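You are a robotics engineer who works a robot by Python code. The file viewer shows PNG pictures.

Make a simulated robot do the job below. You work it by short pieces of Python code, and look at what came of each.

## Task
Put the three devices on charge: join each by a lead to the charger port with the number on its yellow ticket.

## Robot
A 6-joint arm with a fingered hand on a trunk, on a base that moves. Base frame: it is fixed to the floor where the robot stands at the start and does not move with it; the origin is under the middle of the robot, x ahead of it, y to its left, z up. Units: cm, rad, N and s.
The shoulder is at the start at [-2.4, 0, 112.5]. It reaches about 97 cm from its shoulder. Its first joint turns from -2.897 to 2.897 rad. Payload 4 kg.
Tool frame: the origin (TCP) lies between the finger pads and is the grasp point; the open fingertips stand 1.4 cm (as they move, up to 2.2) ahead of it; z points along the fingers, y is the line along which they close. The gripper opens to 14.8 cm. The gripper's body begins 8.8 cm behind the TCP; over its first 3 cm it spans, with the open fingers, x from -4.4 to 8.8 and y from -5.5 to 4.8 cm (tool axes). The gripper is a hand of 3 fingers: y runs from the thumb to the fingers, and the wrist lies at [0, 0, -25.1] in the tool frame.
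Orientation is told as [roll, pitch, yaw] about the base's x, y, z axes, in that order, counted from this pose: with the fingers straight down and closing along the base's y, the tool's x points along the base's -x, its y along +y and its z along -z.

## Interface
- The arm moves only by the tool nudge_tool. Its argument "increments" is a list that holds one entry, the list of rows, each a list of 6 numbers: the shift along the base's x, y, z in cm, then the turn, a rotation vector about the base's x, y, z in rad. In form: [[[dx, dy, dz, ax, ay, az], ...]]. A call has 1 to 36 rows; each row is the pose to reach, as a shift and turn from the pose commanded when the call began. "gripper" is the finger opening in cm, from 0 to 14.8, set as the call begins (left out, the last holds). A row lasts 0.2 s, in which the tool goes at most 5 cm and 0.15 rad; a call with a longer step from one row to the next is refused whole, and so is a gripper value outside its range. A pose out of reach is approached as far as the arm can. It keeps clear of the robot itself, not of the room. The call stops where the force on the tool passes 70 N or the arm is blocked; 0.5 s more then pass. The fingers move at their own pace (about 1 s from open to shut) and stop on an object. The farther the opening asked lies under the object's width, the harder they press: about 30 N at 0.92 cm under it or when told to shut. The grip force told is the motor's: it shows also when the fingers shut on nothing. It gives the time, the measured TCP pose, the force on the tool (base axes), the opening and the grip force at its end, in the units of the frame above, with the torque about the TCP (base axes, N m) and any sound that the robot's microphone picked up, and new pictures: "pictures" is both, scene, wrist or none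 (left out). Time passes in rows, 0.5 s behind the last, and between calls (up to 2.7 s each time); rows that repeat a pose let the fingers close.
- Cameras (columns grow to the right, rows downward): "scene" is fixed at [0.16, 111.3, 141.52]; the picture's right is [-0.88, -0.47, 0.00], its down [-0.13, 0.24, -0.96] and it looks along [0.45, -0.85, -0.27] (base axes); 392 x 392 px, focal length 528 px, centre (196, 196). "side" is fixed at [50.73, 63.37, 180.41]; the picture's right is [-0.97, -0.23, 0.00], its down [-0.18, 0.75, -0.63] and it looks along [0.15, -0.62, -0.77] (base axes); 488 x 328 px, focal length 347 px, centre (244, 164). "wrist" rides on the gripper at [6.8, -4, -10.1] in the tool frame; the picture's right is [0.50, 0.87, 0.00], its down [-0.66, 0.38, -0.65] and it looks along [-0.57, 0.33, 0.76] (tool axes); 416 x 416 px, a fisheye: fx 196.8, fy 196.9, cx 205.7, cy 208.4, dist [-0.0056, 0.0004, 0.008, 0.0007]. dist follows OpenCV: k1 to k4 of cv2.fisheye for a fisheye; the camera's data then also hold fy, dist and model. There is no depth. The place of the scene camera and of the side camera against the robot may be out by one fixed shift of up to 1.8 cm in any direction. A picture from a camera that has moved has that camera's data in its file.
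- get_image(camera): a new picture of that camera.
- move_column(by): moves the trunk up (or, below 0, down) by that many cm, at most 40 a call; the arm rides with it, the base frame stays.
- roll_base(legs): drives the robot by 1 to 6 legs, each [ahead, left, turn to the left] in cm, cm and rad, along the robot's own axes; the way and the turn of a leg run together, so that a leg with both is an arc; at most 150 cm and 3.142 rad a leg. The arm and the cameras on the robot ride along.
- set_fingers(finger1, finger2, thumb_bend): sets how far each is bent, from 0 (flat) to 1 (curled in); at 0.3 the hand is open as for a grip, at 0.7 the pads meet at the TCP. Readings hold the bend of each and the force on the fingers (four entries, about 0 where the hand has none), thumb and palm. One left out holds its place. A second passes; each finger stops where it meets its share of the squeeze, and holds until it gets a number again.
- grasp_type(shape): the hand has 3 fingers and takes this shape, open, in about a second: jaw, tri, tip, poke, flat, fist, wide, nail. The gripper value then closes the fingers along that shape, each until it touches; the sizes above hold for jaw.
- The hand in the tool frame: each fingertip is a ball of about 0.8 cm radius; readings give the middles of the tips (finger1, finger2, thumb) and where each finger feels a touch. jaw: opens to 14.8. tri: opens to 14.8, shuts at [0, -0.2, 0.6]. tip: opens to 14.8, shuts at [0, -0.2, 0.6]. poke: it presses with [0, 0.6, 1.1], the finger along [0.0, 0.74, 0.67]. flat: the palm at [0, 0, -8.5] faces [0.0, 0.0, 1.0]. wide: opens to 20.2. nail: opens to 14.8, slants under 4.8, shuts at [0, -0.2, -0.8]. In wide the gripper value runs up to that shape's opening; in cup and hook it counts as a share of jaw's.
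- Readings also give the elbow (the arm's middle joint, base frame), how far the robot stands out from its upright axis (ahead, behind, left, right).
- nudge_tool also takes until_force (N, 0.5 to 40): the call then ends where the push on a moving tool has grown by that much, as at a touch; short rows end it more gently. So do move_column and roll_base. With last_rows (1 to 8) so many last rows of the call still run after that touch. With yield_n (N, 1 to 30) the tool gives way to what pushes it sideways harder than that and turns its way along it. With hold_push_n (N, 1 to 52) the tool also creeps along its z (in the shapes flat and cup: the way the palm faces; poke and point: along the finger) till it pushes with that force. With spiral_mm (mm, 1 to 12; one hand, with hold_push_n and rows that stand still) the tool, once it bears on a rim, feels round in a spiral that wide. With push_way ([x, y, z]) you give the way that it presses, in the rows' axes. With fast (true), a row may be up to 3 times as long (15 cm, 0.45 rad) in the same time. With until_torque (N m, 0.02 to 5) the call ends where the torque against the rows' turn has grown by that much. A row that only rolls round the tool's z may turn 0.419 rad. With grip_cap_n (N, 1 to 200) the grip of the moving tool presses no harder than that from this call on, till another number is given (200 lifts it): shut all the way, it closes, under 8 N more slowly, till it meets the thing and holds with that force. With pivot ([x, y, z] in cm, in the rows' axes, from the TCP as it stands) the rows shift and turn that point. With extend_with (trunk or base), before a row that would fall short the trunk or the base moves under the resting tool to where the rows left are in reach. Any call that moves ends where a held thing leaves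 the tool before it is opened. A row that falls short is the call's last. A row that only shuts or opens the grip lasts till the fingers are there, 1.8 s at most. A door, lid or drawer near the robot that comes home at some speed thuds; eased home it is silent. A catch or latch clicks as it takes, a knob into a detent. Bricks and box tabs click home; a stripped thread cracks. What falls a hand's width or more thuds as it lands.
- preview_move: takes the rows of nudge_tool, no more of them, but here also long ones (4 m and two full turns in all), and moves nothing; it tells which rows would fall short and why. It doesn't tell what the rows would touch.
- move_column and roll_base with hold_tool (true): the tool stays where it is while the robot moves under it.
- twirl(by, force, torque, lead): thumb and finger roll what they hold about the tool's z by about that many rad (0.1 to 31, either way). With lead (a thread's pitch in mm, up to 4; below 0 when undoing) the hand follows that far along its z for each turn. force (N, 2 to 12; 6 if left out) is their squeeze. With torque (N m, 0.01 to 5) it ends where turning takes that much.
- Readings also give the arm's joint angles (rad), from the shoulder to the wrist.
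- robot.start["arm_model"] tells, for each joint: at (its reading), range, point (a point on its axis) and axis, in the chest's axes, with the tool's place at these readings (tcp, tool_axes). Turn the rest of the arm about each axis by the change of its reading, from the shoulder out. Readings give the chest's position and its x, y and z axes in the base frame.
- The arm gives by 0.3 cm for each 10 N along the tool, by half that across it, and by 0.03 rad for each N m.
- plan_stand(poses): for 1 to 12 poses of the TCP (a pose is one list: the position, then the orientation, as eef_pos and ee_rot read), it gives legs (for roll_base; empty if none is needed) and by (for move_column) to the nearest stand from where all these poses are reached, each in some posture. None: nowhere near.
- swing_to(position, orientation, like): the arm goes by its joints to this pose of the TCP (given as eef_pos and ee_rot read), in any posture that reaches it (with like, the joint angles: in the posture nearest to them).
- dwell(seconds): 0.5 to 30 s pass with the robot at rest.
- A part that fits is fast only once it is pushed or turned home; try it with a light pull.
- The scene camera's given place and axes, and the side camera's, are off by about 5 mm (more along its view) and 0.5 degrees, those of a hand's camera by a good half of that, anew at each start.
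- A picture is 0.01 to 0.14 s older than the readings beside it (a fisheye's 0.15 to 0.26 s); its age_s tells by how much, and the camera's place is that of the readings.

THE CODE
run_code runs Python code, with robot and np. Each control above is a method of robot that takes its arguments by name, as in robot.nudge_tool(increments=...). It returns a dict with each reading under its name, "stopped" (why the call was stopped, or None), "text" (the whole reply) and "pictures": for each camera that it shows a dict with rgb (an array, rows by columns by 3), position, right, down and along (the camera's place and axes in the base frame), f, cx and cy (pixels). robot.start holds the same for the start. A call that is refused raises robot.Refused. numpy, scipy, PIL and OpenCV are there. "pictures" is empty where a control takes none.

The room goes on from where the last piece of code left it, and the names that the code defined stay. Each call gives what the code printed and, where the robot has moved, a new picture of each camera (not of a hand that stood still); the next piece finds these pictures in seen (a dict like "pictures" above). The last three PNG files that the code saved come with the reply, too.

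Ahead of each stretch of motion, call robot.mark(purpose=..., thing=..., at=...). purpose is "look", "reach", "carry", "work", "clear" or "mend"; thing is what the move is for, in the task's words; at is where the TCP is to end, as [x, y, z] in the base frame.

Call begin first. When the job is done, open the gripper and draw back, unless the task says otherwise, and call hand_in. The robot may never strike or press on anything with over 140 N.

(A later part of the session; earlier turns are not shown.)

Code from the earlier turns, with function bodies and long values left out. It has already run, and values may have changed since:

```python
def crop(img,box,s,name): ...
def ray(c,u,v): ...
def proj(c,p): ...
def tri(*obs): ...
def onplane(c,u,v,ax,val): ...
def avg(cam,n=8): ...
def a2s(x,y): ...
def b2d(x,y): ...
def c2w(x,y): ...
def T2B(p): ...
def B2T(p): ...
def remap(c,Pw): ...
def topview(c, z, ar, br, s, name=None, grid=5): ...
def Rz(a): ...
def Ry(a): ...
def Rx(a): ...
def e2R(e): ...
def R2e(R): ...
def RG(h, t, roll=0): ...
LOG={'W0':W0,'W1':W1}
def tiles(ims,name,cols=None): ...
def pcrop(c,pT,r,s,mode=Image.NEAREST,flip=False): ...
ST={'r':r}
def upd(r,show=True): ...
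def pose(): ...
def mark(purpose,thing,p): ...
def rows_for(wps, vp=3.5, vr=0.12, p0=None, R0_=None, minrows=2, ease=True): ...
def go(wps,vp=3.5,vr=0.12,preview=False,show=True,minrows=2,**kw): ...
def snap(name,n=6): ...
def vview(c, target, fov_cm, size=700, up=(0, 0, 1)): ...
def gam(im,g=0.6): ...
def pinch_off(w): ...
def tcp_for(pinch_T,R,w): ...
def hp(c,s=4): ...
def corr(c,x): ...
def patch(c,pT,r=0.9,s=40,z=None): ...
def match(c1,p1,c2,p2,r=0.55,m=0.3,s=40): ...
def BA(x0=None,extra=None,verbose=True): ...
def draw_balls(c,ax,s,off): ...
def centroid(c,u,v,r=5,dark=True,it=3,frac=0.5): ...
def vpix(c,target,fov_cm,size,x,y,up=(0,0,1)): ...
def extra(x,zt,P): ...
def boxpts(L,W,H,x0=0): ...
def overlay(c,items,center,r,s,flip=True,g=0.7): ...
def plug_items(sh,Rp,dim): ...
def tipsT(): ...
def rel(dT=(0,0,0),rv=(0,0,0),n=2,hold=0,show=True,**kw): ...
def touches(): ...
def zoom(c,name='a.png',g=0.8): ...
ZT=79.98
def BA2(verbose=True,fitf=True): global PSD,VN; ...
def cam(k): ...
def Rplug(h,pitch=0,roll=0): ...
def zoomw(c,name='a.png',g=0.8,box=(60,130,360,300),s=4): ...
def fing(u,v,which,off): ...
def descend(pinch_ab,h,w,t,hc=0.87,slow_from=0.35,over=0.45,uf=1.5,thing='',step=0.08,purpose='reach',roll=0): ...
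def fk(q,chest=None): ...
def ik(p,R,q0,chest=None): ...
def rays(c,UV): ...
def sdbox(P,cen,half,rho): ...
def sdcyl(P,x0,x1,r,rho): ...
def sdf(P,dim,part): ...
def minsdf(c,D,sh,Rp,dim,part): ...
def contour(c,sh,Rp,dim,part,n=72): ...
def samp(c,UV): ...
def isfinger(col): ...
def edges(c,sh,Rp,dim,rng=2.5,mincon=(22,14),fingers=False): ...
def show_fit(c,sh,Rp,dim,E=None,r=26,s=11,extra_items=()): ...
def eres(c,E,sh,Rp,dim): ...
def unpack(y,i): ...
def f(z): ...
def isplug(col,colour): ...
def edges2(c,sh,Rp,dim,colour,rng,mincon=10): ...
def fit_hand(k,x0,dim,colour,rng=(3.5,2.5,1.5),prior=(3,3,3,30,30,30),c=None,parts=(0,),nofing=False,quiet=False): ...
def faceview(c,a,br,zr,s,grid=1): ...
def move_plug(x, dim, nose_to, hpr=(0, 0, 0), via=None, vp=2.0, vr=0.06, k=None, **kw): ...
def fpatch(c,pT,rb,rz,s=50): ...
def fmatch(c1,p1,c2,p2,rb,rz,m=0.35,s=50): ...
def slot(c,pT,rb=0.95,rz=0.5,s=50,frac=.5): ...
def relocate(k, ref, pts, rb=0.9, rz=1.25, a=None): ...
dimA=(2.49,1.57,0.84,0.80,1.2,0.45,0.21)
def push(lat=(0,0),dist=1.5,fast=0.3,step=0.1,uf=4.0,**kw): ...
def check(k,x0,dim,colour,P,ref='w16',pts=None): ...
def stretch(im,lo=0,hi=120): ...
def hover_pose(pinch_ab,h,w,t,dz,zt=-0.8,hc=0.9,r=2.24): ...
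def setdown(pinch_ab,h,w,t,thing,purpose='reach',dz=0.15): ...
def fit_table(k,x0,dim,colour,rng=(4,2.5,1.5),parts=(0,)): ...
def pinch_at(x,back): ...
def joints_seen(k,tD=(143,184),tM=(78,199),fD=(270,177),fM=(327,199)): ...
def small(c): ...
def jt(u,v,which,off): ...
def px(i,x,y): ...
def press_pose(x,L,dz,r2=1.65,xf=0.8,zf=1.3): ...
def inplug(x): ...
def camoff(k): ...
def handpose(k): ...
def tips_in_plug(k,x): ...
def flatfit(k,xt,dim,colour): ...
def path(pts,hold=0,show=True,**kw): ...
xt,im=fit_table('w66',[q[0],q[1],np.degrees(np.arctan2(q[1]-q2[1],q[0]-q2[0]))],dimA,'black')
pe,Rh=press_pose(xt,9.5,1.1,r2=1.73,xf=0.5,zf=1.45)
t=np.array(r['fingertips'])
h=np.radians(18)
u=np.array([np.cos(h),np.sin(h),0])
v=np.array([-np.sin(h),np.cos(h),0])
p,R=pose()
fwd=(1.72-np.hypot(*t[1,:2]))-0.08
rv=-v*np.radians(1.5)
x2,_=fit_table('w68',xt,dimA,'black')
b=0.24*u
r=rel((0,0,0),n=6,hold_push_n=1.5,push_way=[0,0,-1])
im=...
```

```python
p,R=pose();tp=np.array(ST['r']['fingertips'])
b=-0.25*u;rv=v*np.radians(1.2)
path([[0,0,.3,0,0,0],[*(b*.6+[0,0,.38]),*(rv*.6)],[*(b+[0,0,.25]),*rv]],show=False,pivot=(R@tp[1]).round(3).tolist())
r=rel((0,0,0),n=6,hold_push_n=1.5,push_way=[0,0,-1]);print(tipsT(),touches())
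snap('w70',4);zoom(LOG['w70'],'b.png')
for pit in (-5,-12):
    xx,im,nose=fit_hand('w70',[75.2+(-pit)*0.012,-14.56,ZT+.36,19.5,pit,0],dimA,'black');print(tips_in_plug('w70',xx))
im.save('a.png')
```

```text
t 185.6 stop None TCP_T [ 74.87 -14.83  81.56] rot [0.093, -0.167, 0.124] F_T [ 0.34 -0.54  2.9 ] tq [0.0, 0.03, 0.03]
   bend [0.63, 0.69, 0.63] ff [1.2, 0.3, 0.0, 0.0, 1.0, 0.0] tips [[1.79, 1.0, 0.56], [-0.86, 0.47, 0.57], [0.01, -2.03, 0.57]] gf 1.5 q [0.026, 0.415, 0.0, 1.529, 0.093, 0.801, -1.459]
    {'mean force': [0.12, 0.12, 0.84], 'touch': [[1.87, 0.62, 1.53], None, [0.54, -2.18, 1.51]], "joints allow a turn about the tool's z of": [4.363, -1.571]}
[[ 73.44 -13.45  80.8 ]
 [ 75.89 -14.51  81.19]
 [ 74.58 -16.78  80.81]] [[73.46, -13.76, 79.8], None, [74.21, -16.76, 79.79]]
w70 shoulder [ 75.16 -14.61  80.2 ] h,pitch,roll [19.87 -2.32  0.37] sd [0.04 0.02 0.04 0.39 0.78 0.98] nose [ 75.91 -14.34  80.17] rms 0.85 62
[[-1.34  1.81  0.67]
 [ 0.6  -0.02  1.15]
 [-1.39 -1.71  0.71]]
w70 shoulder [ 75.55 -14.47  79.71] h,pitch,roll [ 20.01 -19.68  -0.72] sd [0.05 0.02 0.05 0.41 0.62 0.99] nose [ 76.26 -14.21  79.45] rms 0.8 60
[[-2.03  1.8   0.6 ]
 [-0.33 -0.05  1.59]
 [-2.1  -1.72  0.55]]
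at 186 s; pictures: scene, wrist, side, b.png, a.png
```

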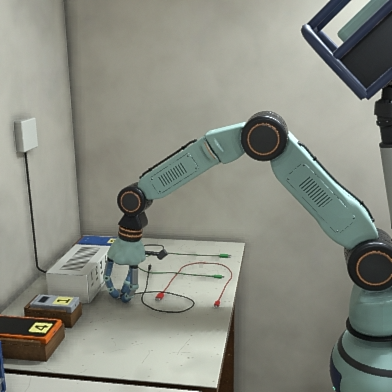

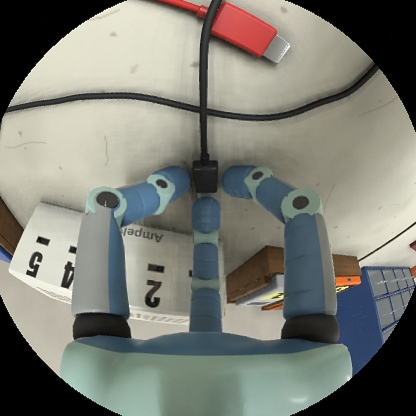

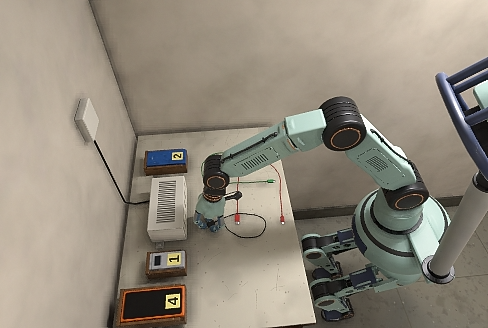

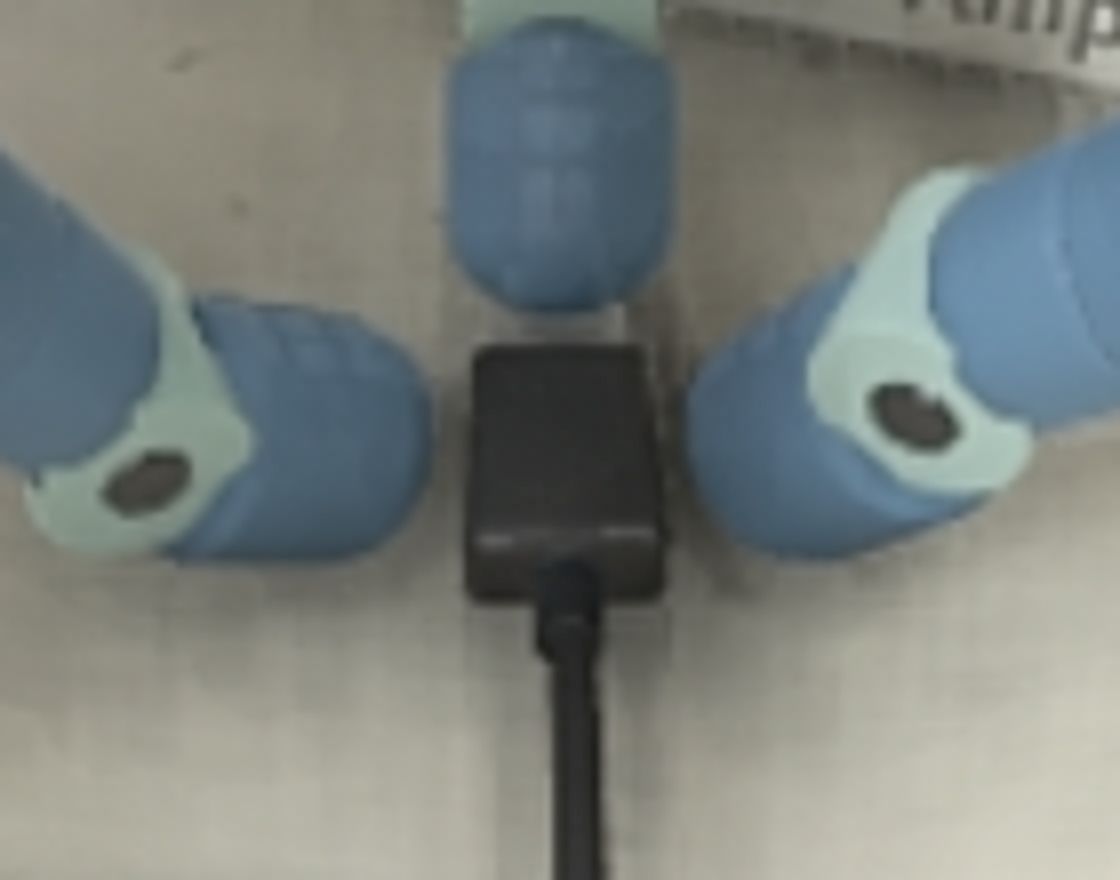

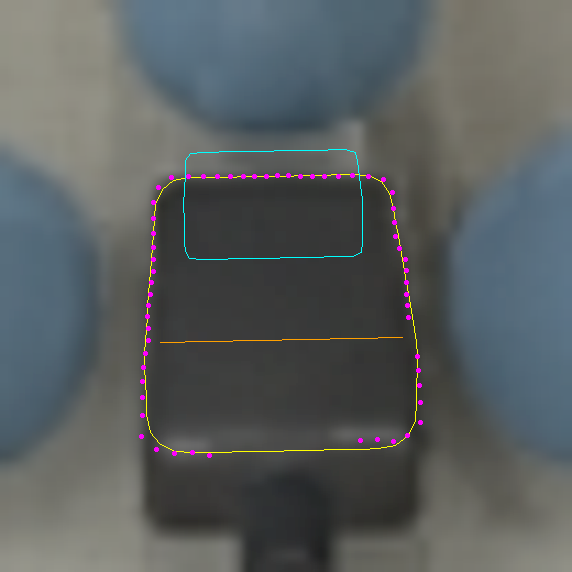

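```python
p,R=pose();tp=np.array(ST['r']['fingertips'])
b=-0.3*u;rv=v*np.radians(1.5)
r=path([[0,0,.35,0,0,0],[*(b*.6+[0,0,.5]),*(rv*.6)],[*(b+[0,0,.45]),*rv]],pivot=(R@tp[1]).round(3).tolist());print(tipsT());print(r['text'][:600])
snap('w71',4);zoom(LOG['w71'],'b.png')
x2,_=fit_table('w71',[75.1,-14.6,19.8],dimA,'black');print(tips_in_plug('w71',[x2[0],x2[1],ZT+.42,x2[2],0,0]))
```

```text
t 186.5 stop stopped in row 3: the held thing left the tool; the commanded pose is now the measured one TCP_T [ 74.86 -14.92  82.04] rot [0.093, -0.167, 0.124] F_T [ 0.61  0.53 -0.4 ] tq [-0.01, -0.03, 0.0]
   bend [0.63, 0.69, 0.63] ff [0.0, 0.0, 0.0, 0.1, 0.0, 0.0] tips [[1.79, 1.0, 0.56], [-0.86, 0.47, 0.57], [0.01, -2.03, 0.57]] gf 0.1 q [0.026, 0.412, 0.0, 1.529, 0.094, 0.806, -1.461]
    {"joints allow a turn about the tool's z of": [4.363, -1.571], 'stopped in row 3': 'the held thing left the tool; the commanded pose is now the measured one'}
[[ 73.43 -13.55  81.28]
 [ 75.88 -14.6   81.67]
 [ 74.57 -16.87  81.29]]
t: 186.5
eef_pos: [75.63, 10.33, 82.04]
ee_rot: [0.093, -0.167, 0.124]
contact_force: [0.4, 0.7, -0.4]
wrist_torque: [-0.01, -0.03, 0.0]
gripper_width: 2.12
gripper_force: 0.1
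shape: fingers
bend: [0.63, 0.69, 0.63]
finger forces: [0.0, 0.0, 0.0, 0.1, 0.0, 0.0]
fingertips: [[1.79, 1.0, 0.56], [-0.86, 0.47, 0.57], [0.01, -2.03, 0.57]]
joint angles: [0.026, 0.412, 0.0, 1.529, 0.094, 0.806, -1.461]
elbow: [42.29, -1.61, 122.51]
joints allow a turn about the tool's z of: [4.363, -1.571]
trunk travel left (down, up): [-9.7, 22.0]
robot x, y, heading: [21.29, -8.08, 0.327]
stands out: [62.0, 31.7, 3
w71 shoulder,heading [ 75.   -14.56  20.27] rms 0.69 64
[[-1.21  1.81  0.82]
 [ 0.73 -0.04  1.19]
 [-1.29 -1.71  0.82]]
at 187 s; pictures: scene, wrist, side, b.png
```

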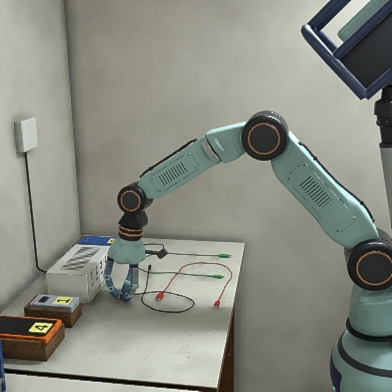

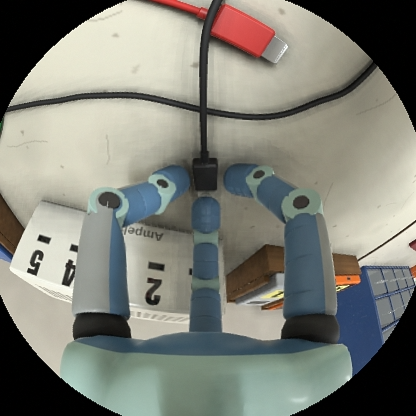

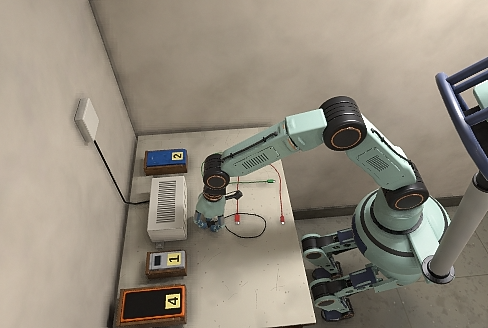

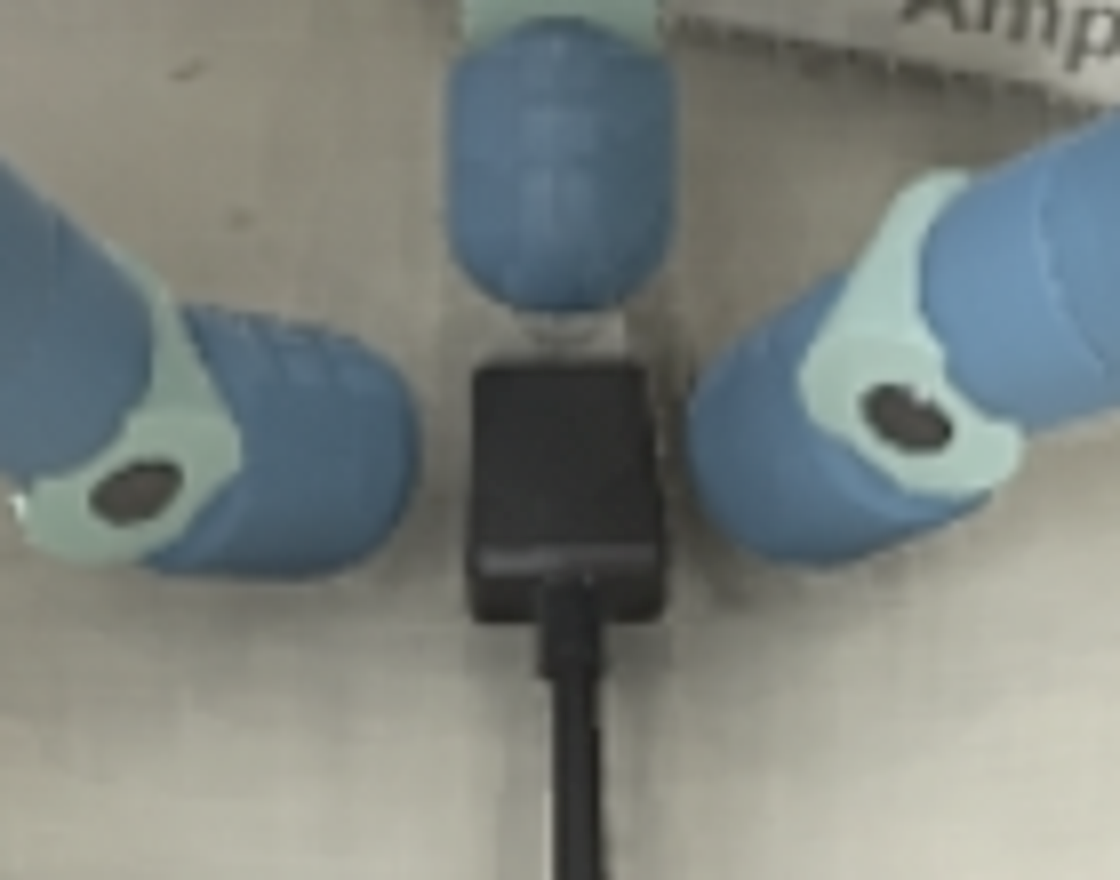

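```python
h=np.radians(20);u=np.array([np.cos(h),np.sin(h),0]);v=np.array([-np.sin(h),np.cos(h),0])
p,R=pose();tp=np.array(ST['r']['fingertips'])
b=-0.3*u;rv=v*np.radians(1.5)+np.array([0,0,np.radians(1.5)])
r=path([[*(b*.5+[0,0,.12]),*(rv*.5)],[*(b+[0,0,.08]),*rv]],pivot=(R@tp[1]).round(3).tolist())
r=rel((0,0,0),n=6,hold_push_n=1.5,push_way=[0,0,-1]);print(tipsT(),touches())
snap('w72',4);zoom(LOG['w72'],'b.png')
for pit in (-5,-12):
    xx,im,nose=fit_hand('w72',[75.05+(-pit)*0.012,-14.56,ZT+.36,20,pit,0],dimA,'black');print(tips_in_plug('w72',xx))
im.save('a.png')
```

```text
t 187.5 stop None TCP_T [ 74.74 -15.03  82.19] rot [0.079, -0.146, 0.151] F_T [-0.06  0.44 -0.2 ] tq [0.0, 0.02, 0.01]
   bend [0.63, 0.69, 0.63] ff [0.0, 0.1, 0.0, 0.0, 0.0, 0.0] tips [[1.79, 1.0, 0.56], [-0.86, 0.47, 0.57], [0.01, -2.03, 0.57]] gf 0.1 q [0.026, 0.419, 0.0, 1.506, 0.082, 0.846, -1.477]
    {"joints allow a turn about the tool's z of": [4.363, -1.396]}
t 189.2 stop None TCP_T [ 74.62 -15.05  81.87] rot [0.079, -0.146, 0.151] F_T [ 0.53 -0.29  1.1 ] tq [0.03, -0.03, 0.0]
   bend [0.63, 0.7, 0.63] ff [0.0, 0.9, 0.1, 0.0, 0.0, 0.1] tips [[1.79, 1.0, 0.56], [-0.8, 0.43, 0.5], [0.01, -2.03, 0.57]] gf 0.2 q [0.028, 0.422, 0.0, 1.511, 0.084, 0.836, -1.478]
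    {'mean force': [0.1, -0.03, 0.11], 'touch': [None, [-0.57, 0.28, 1.38], None], "joints allow a turn about the tool's z of": [4.363, -1.396]}
[[ 73.14 -13.72  81.14]
 [ 75.55 -14.75  81.53]
 [ 74.36 -17.01  81.15]] [None, [75.44, -14.81, 80.61], None]
w72 shoulder [ 75.11 -14.48  80.12] h,pitch,roll [21.93 -9.83  1.84] sd [0.08 0.04 0.08 0.53 0.99 0.96] nose [ 75.84 -14.19  79.99] rms 1.15 56
[[-1.74  1.74  0.58]
 [ 0.03 -0.09  1.34]
 [-1.83 -1.77  0.69]]
w72 shoulder [ 75.11 -14.48  80.12] h,pitch,roll [21.97 -9.78  1.88] sd [0.08 0.04 0.08 0.53 0.99 0.96] nose [ 75.85 -14.18  79.98] rms 1.15 56
[[-1.74  1.74  0.59]
 [ 0.02 -0.09  1.34]
 [-1.84 -1.77  0.7 ]]
at 189 s; pictures: scene, wrist, side, b.png, a.png
```

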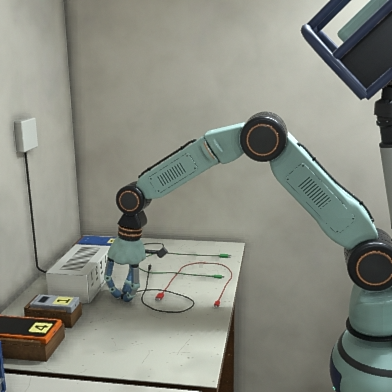

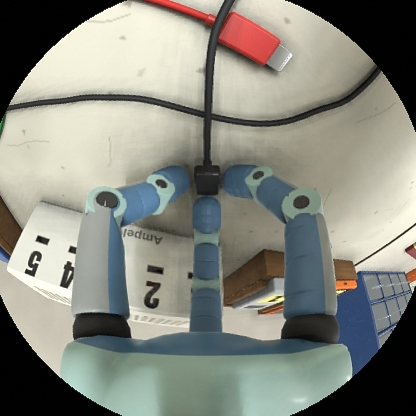

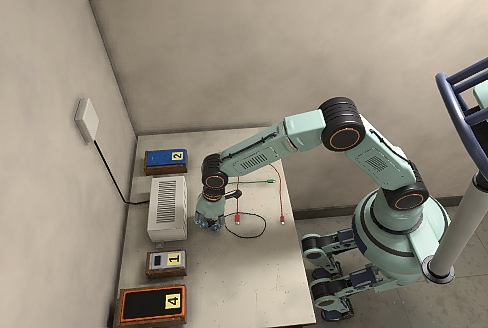

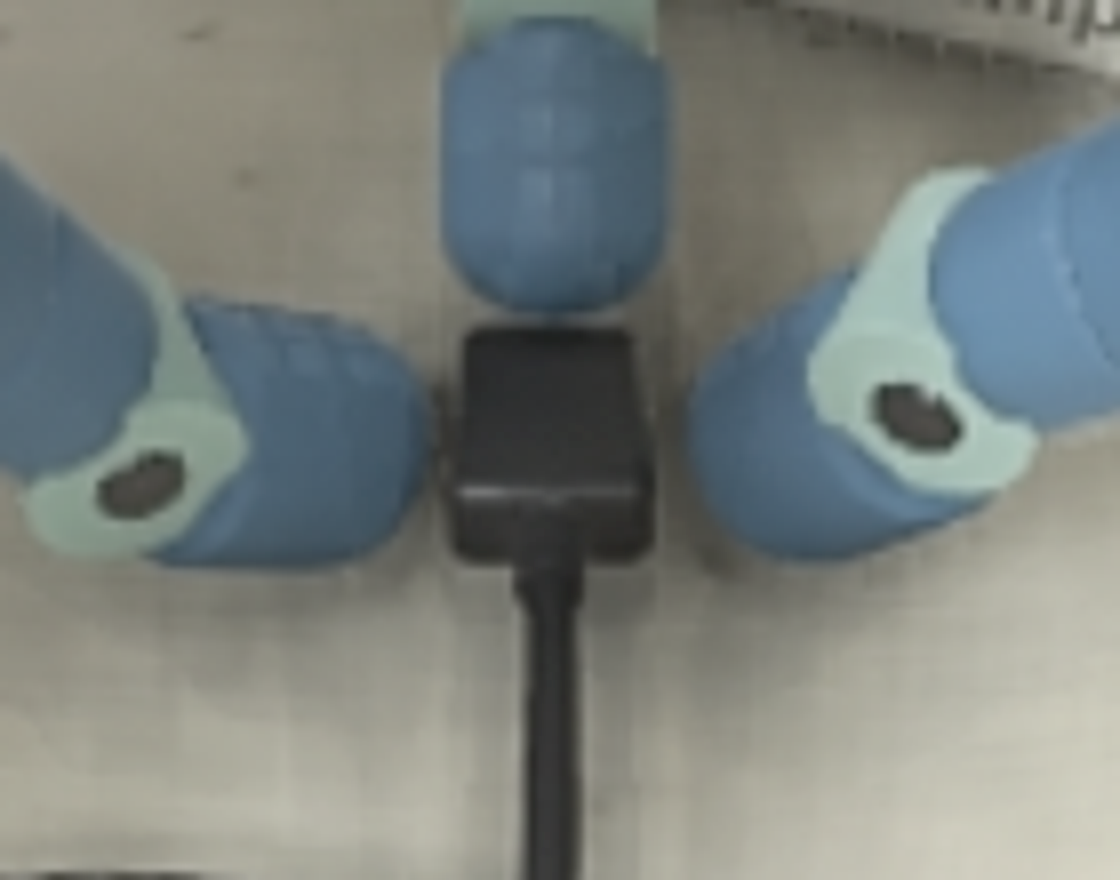

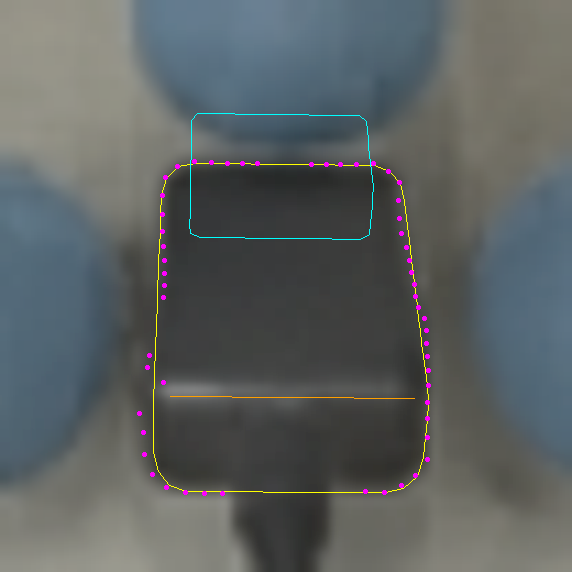

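```python
r=rel((0,0,0),n=3,hold_push_n=2.5,push_way=[0,0,-1]);print(tipsT(),touches())
snap('w73',4);zoom(LOG['w73'],'b.png')
xx,im,nose=fit_hand('w73',[75.2,-14.5,ZT+.3,20.5,-13,0],dimA,'black');print(tips_in_plug('w73',xx));im.save('a.png')
```

```text
t 190.4 stop None TCP_T [ 74.53 -15.08  81.71] rot [0.078, -0.144, 0.152] F_T [ 0.67  0.09 -0.1 ] tq [0.01, -0.03, 0.01]
   bend [0.63, 0.69, 0.63] ff [0.1, 0.5, 0.0, 0.1, 0.0, 0.0] tips [[1.79, 1.0, 0.56], [-0.91, 0.53, 0.63], [0.01, -2.03, 0.57]] gf 0.2 q [0.026, 0.424, 0.0, 1.51, 0.084, 0.836, -1.478]
    {'mean force': [-0.35, 0.12, 0.68], 'touch': [None, [-0.84, 0.26, 1.41], None], "joints allow a turn about the tool's z of": [4.363, -1.396]}
[[ 73.04 -13.75  80.98]
 [ 75.6  -14.69  81.26]
 [ 74.27 -17.05  80.99]] [None, [75.61, -14.9, 80.46], None]
w73 shoulder [ 74.47 -14.78  80.46] h,pitch,roll [ 20.05 -24.44  -1.13] sd [0.06 0.02 0.06 0.6  0.53 0.85] nose [ 75.16 -14.53  80.13] rms 1.55 58
[[-1.22  1.64  0.11]
 [ 0.56 -0.14  1.2 ]
 [-1.21 -1.87  0.06]]
at 190 s; pictures: scene, wrist, side, b.png, a.png
```

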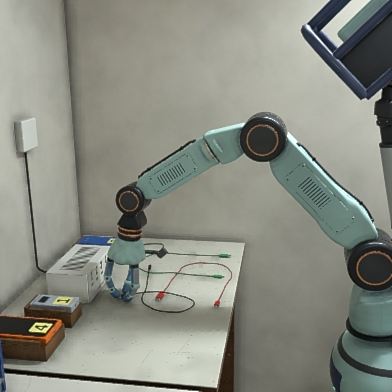

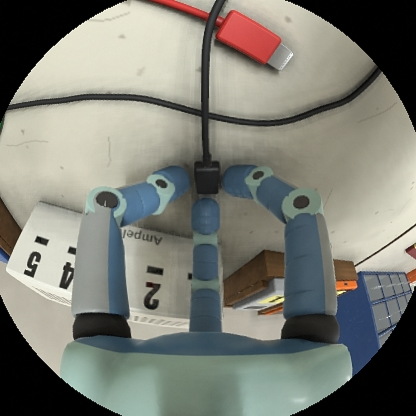

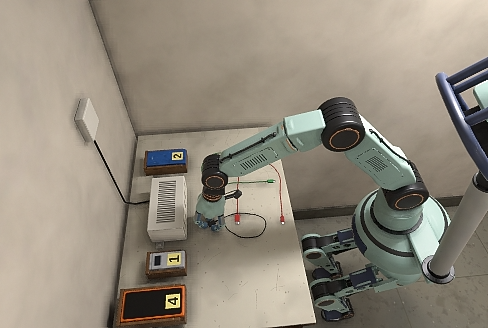

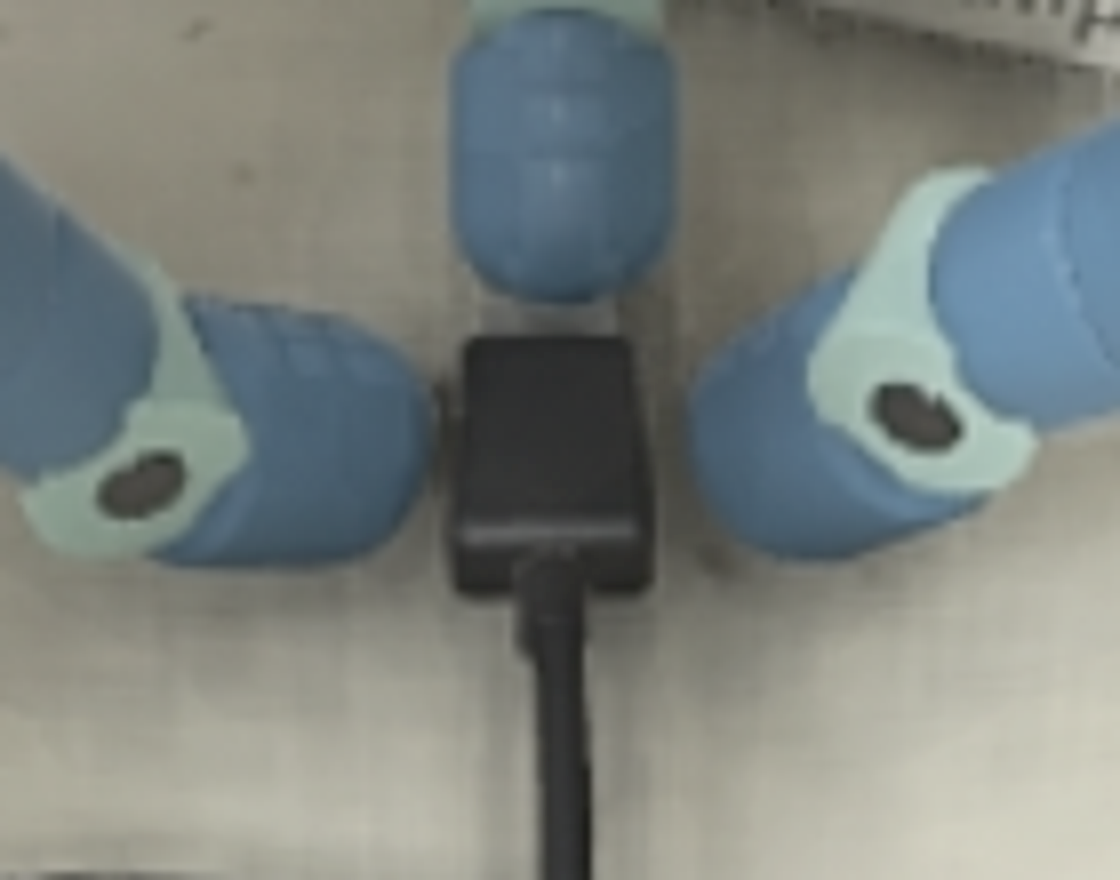

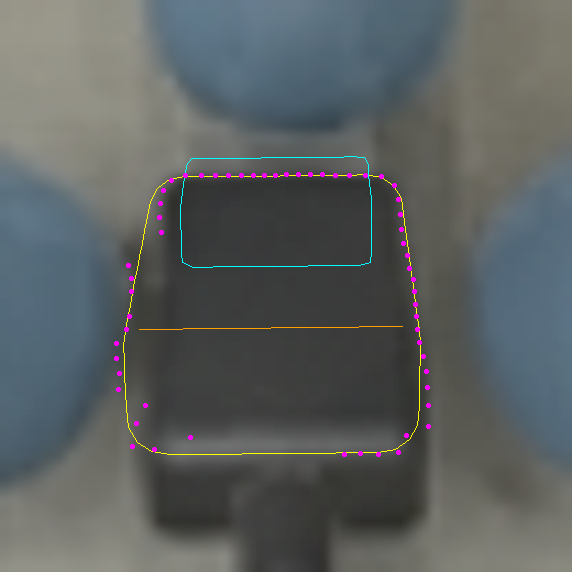

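```python
mark('reach','black lead USB plug: pinch its sides',pose()[0])
r=upd(robot.set_fingers(finger2=0.62),False)
r=rel((0,0,0),n=3,hold_push_n=3,push_way=[0,0,-1],grip_cap_n=14);print(tipsT(),touches())
r=upd(robot.set_fingers(finger1=0.76,thumb_bend=0.76));print(tipsT(),touches())
t=np.array(r['fingertips']);print(np.hypot(t[:,0],t[:,1]),np.linalg.norm(t[0]-t[2]))
snap('w74',4);zoom(LOG['w74'],'b.png')
```

```text
t 192.5 stop None TCP_T [ 74.52 -15.12  81.73] rot [0.078, -0.146, 0.151] F_T [-0.45 -0.37  5.3 ] tq [-0.09, 0.03, 0.04]
   bend [0.63, 0.62, 0.64] ff [2.1, 0.1, 0.0, 0.0, 3.7, 0.1] tips [[1.79, 1.0, 0.56], [-1.94, 1.17, 0.57], [-0.05, -2.01, 0.57]] gf 2.9 q [0.026, 0.424, 0.0, 1.51, 0.082, 0.836, -1.477]
    {'mean force': [-0.06, -0.75, 4.06], 'touch': [[1.95, 0.63, 1.45], None, [0.45, -2.24, 1.49]], "joints allow a turn about the tool's z of": [4.363, -1.396]}
[[ 73.03 -13.79  80.99]
 [ 76.69 -14.29  81.54]
 [ 74.31 -17.07  81.02]] [[72.95, -14.08, 80.06], None, [73.93, -17.17, 80.02]]
t 193.8 stop None TCP_T [ 74.55 -15.02  81.72] rot [0.078, -0.146, 0.151] F_T [-0.14 -1.01  5.  ] tq [-0.09, -0.02, -0.01]
   bend [0.66, 0.62, 0.67] ff [2.9, 0.0, 0.0, 0.1, 7.0, 0.0] tips [[1.43, 0.87, 0.51], [-1.94, 1.17, 0.57], [0.01, -1.49, 0.66]] gf 4.8 q [0.026, 0.424, 0.0, 1.511, 0.08, 0.836, -1.477]
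    {'mean force': [0.04, -1.28, 4.57], 'touch': [[1.09, 0.41, 0.66], None, [0.37, -1.33, 1.2]]}
[[ 73.39 -13.88  81.08]
 [ 76.73 -14.18  81.53]
 [ 74.39 -16.44  80.95]] [[73.66, -14.38, 80.94], None, [74.16, -16.2, 80.38]]
[1.67 2.27 1.49] 2.7583509566405793
at 194 s; pictures: scene, wrist, side, b.png
```

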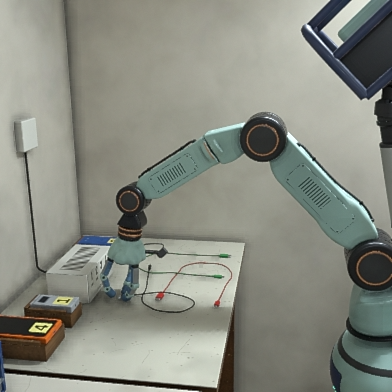

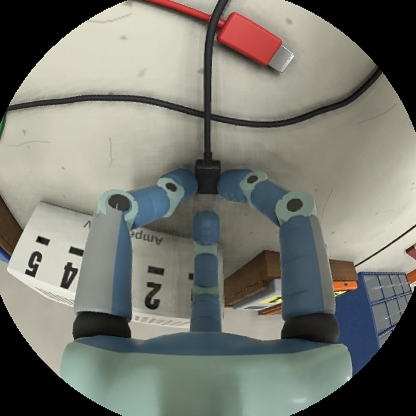

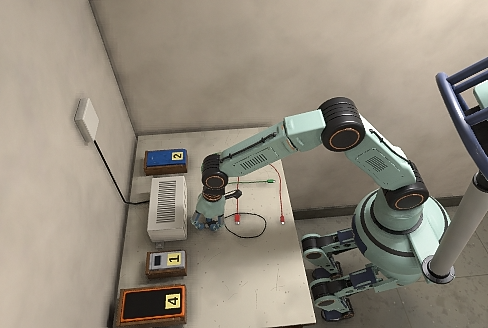

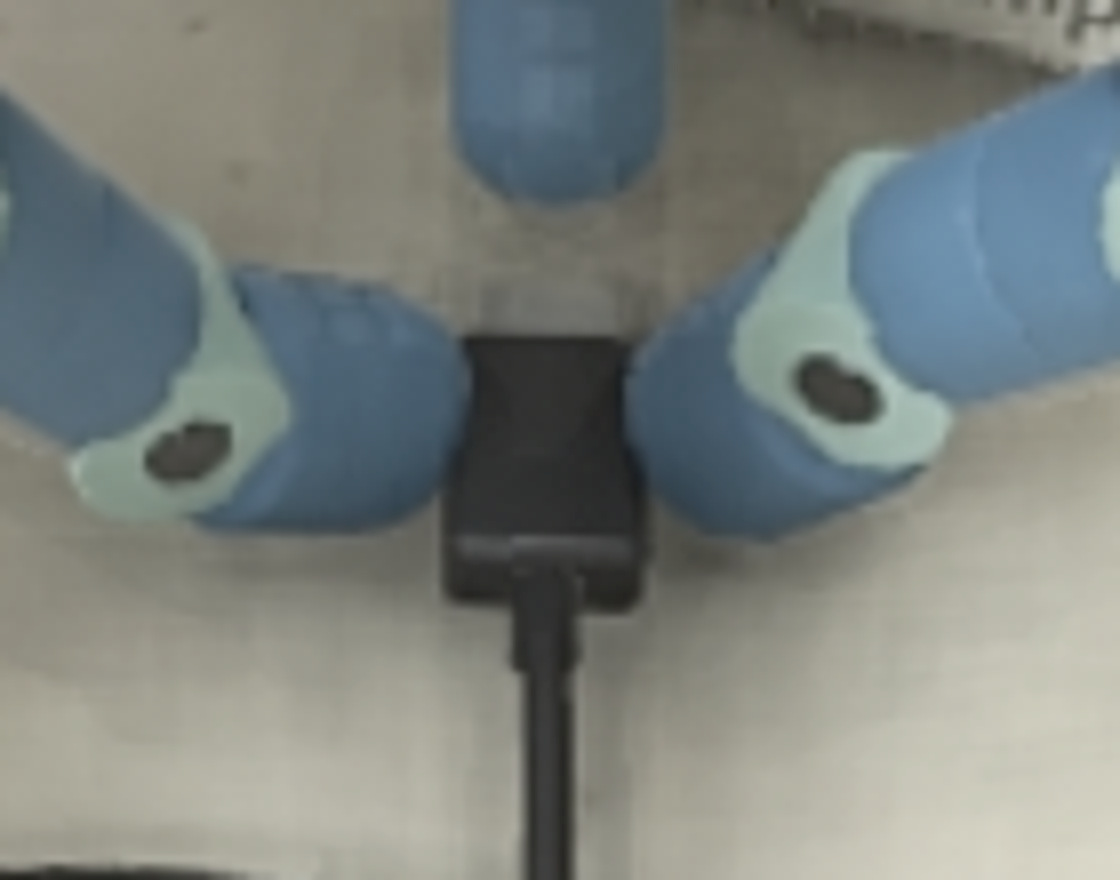

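```python
def st():
    r=ST['r'];t=np.array(r['fingertips']);tc=r.get('touch',[None]*3)
    s='   dist %.2f r %s'%(np.linalg.norm(t[0]-t[2]),np.hypot(t[:,0],t[:,1]))
    for i in (0,2):
        if tc[i]:s+=' n%d %s'%(i,np.array(tc[i])-t[i])
    print(s)
r=rel((0,0,0.2),n=3,hold=2);st()
snap('w75',4);zoom(LOG['w75'],'b.png')
```

```text
t 195.3 stop None TCP_T [ 74.58 -15.03  81.77] rot [0.08, -0.146, 0.151] F_T [-0.51  0.07  1.4 ] tq [-0.04, -0.02, -0.01]
   bend [0.65, 0.62, 0.67] ff [3.3, 0.0, 0.0, 0.0, 4.7, 0.0] tips [[1.37, 0.93, 0.61], [-1.94, 1.17, 0.57], [0.01, -1.49, 0.66]] gf 4.7 q [0.026, 0.422, 0.0, 1.511, 0.082, 0.836, -1.477]
    {'mean force': [0.06, -0.63, 0.84], 'touch': [[1.07, 0.44, 0.59], None, [0.45, -1.18, 1.0]], "joints allow a turn about the tool's z of": [4.363, -1.396]}
   dist 2.78 r [1.66 2.27 1.49] n0 [-0.3  -0.49 -0.02] n2 [0.44 0.31 0.34]
at 195 s; pictures: scene, wrist, side, b.png
```

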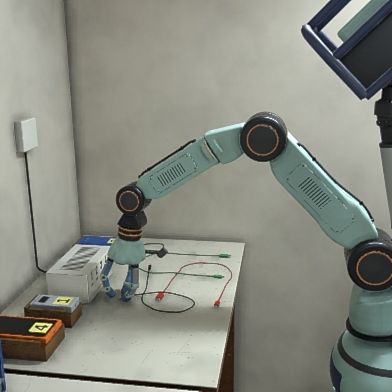

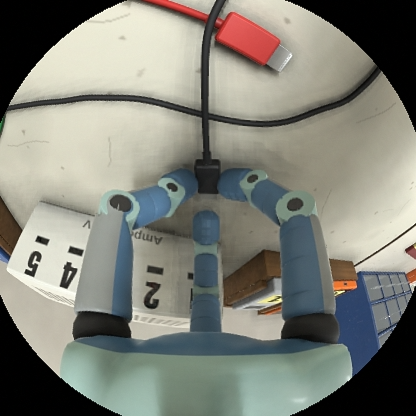

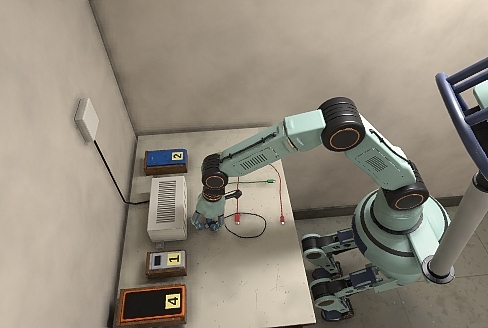

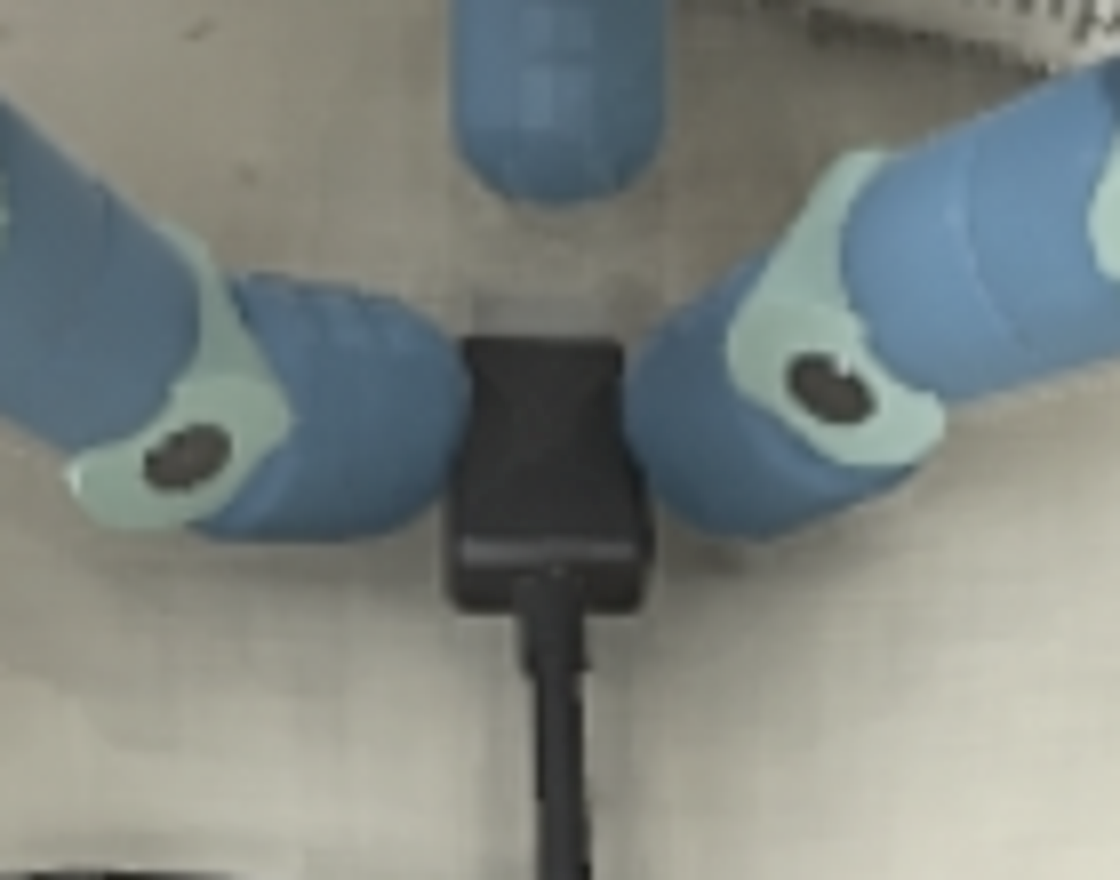

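```python
r=rel((0,0,0.3),n=3,grip_cap_n=22);st()
r=upd(robot.set_fingers(finger1=0.76,thumb_bend=0.76));st()
snap('w76',4);zoom(LOG['w76'],'b.png')
r=upd(robot.dwell(seconds=0.6));st()
snap('w77',4);zoom(LOG['w77'],'c.png')
```

```text
t 196.3 stop None TCP_T [ 74.62 -15.01  81.98] rot [0.08, -0.146, 0.151] F_T [ 0.16  0.16 -0.7 ] tq [0.03, 0.02, -0.01]
   bend [0.65, 0.62, 0.68] ff [3.3, 0.0, 0.0, 0.0, 3.3, 0.0] tips [[1.37, 0.93, 0.61], [-1.94, 1.17, 0.57], [0.01, -1.49, 0.66]] gf 3.2 q [0.026, 0.419, 0.0, 1.51, 0.084, 0.843, -1.478]
    {'touch': [[1.07, 0.43, 0.56], None, [0.23, -0.96, 0.78]], "joints allow a turn about the tool's z of": [4.363, -1.396]}
   dist 2.78 r [1.66 2.27 1.49] n0 [-0.3  -0.5  -0.05] n2 [0.22 0.53 0.12]
t 197.1 stop None TCP_T [ 74.44 -15.    82.22] rot [0.08, -0.146, 0.151] F_T [ 0.28 -0.73  2.4 ] tq [0.0, 0.01, 0.0]
   bend [0.65, 0.62, 0.71] ff [9.9, 0.1, 0.0, 0.0, 9.8, 0.0] tips [[1.31, 1.12, 0.71], [-1.94, 1.17, 0.57], [0.01, -0.42, 0.27]] gf 10.1 q [0.028, 0.417, 0.0, 1.51, 0.084, 0.843, -1.478]
    {'mean force': [-0.14, -0.37, 1.1], 'touch': [[1.31, 0.53, 1.5], None, [0.17, -0.15, 0.66]]}
   dist 2.06 r [1.72 2.27 0.42] n0 [ 0.   -0.59  0.79] n2 [0.16 0.27 0.39]
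t 197.7 stop None TCP_T [ 74.44 -15.    82.23] rot [0.08, -0.146, 0.151] F_T [ 0.4  -0.98  2.4 ] tq [0.02, 0.04, -0.02]
   bend [0.65, 0.62, 0.71] ff [9.7, 0.1, 0.0, 0.0, 9.8, 0.1] tips [[1.31, 1.12, 0.71], [-1.94, 1.17, 0.57], [0.0, -0.53, 0.36]] gf 9.9 q [0.028, 0.417, 0.0, 1.508, 0.084, 0.845, -1.478]
    {'mean force': [0.79, -0.4, 2.48], 'touch': [[1.36, 0.68, 1.53], None, [0.32, -0.16, 0.74]]}
   dist 2.14 r [1.72 2.27 0.53] n0 [ 0.05 -0.44  0.82] n2 [0.32 0.37 0.38]
at 198 s; pictures: scene, wrist, side, b.png, c.png
```

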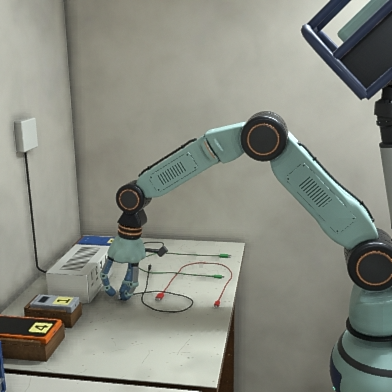

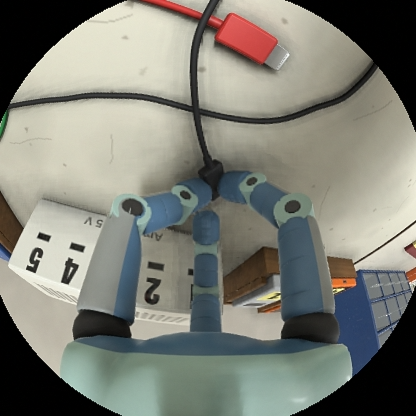

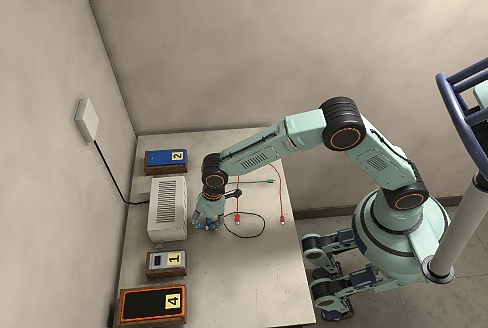

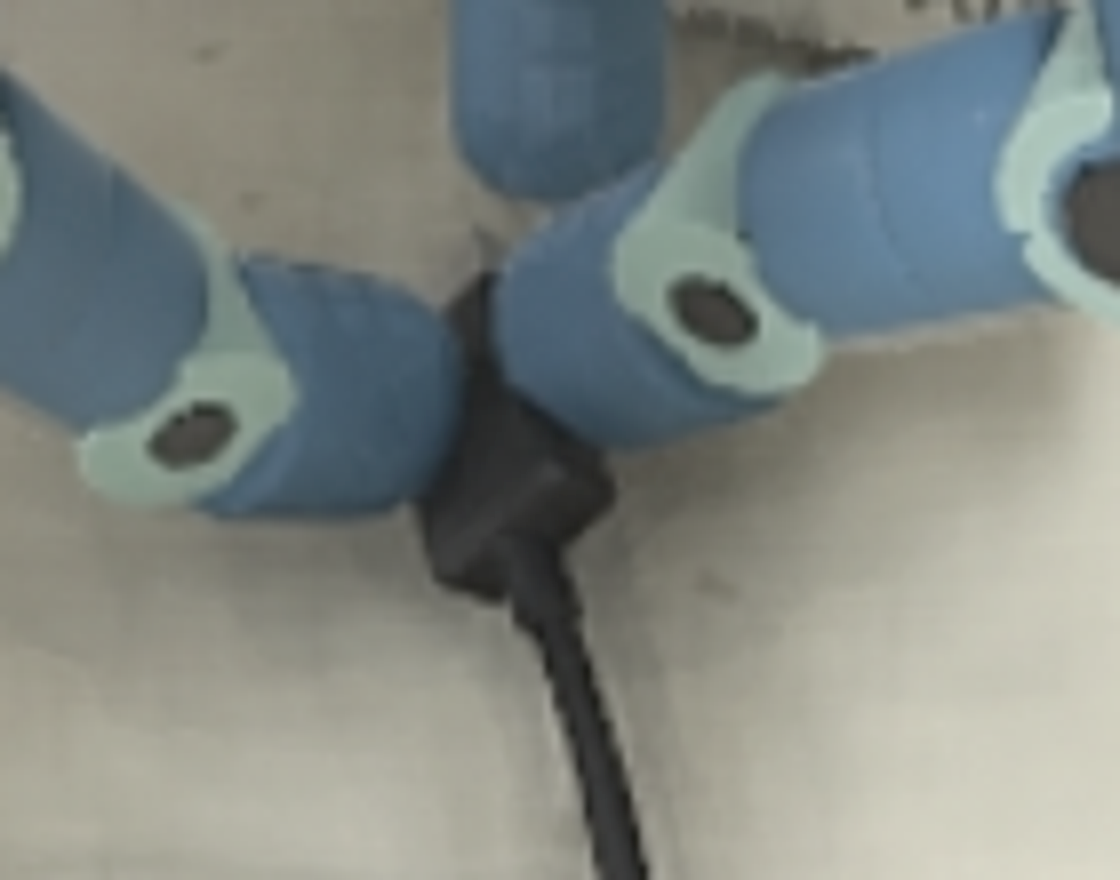

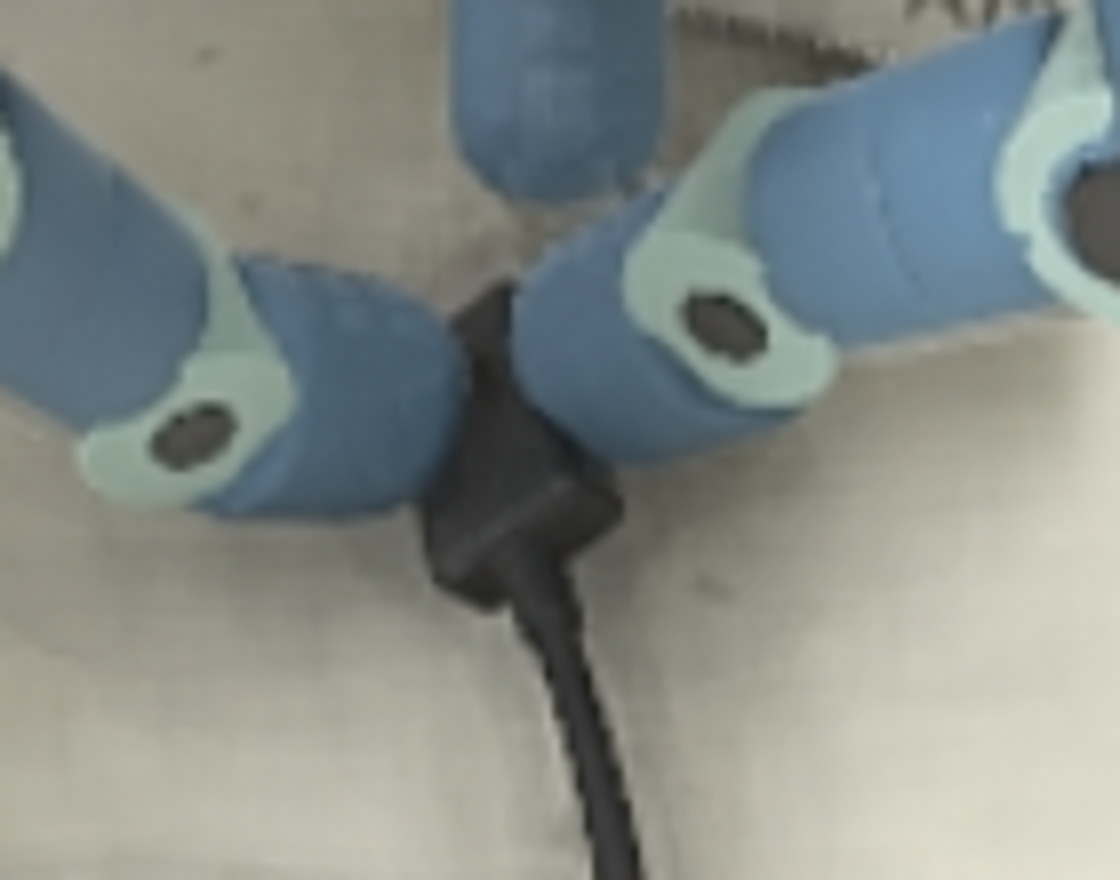

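```python
mark('mend','black lead USB plug: let it lie flat',pose()[0])
r=upd(robot.set_fingers(finger1=0.62,thumb_bend=0.62));st()
snap('w78',4);zoom(LOG['w78'],'b.png')
```

```text
t 198.9 stop None TCP_T [ 74.45 -15.07  82.09] rot [0.08, -0.146, 0.151] F_T [-0.29 -0.22  0.1 ] tq [0.02, 0.02, 0.01]
   bend [0.62, 0.62, 0.61] ff [0.1, 0.0, 0.1, 0.0, 0.0, 0.0] tips [[1.98, 1.18, 0.64], [-1.94, 1.17, 0.57], [0.02, -2.24, 0.62]] gf 0.0 q [0.026, 0.419, 0.0, 1.51, 0.084, 0.843, -1.478]
    {'mean force': [0.13, -0.24, 0.85]}
   dist 3.94 r [2.3  2.27 2.24]
at 199 s; pictures: scene, wrist, side, b.png
```

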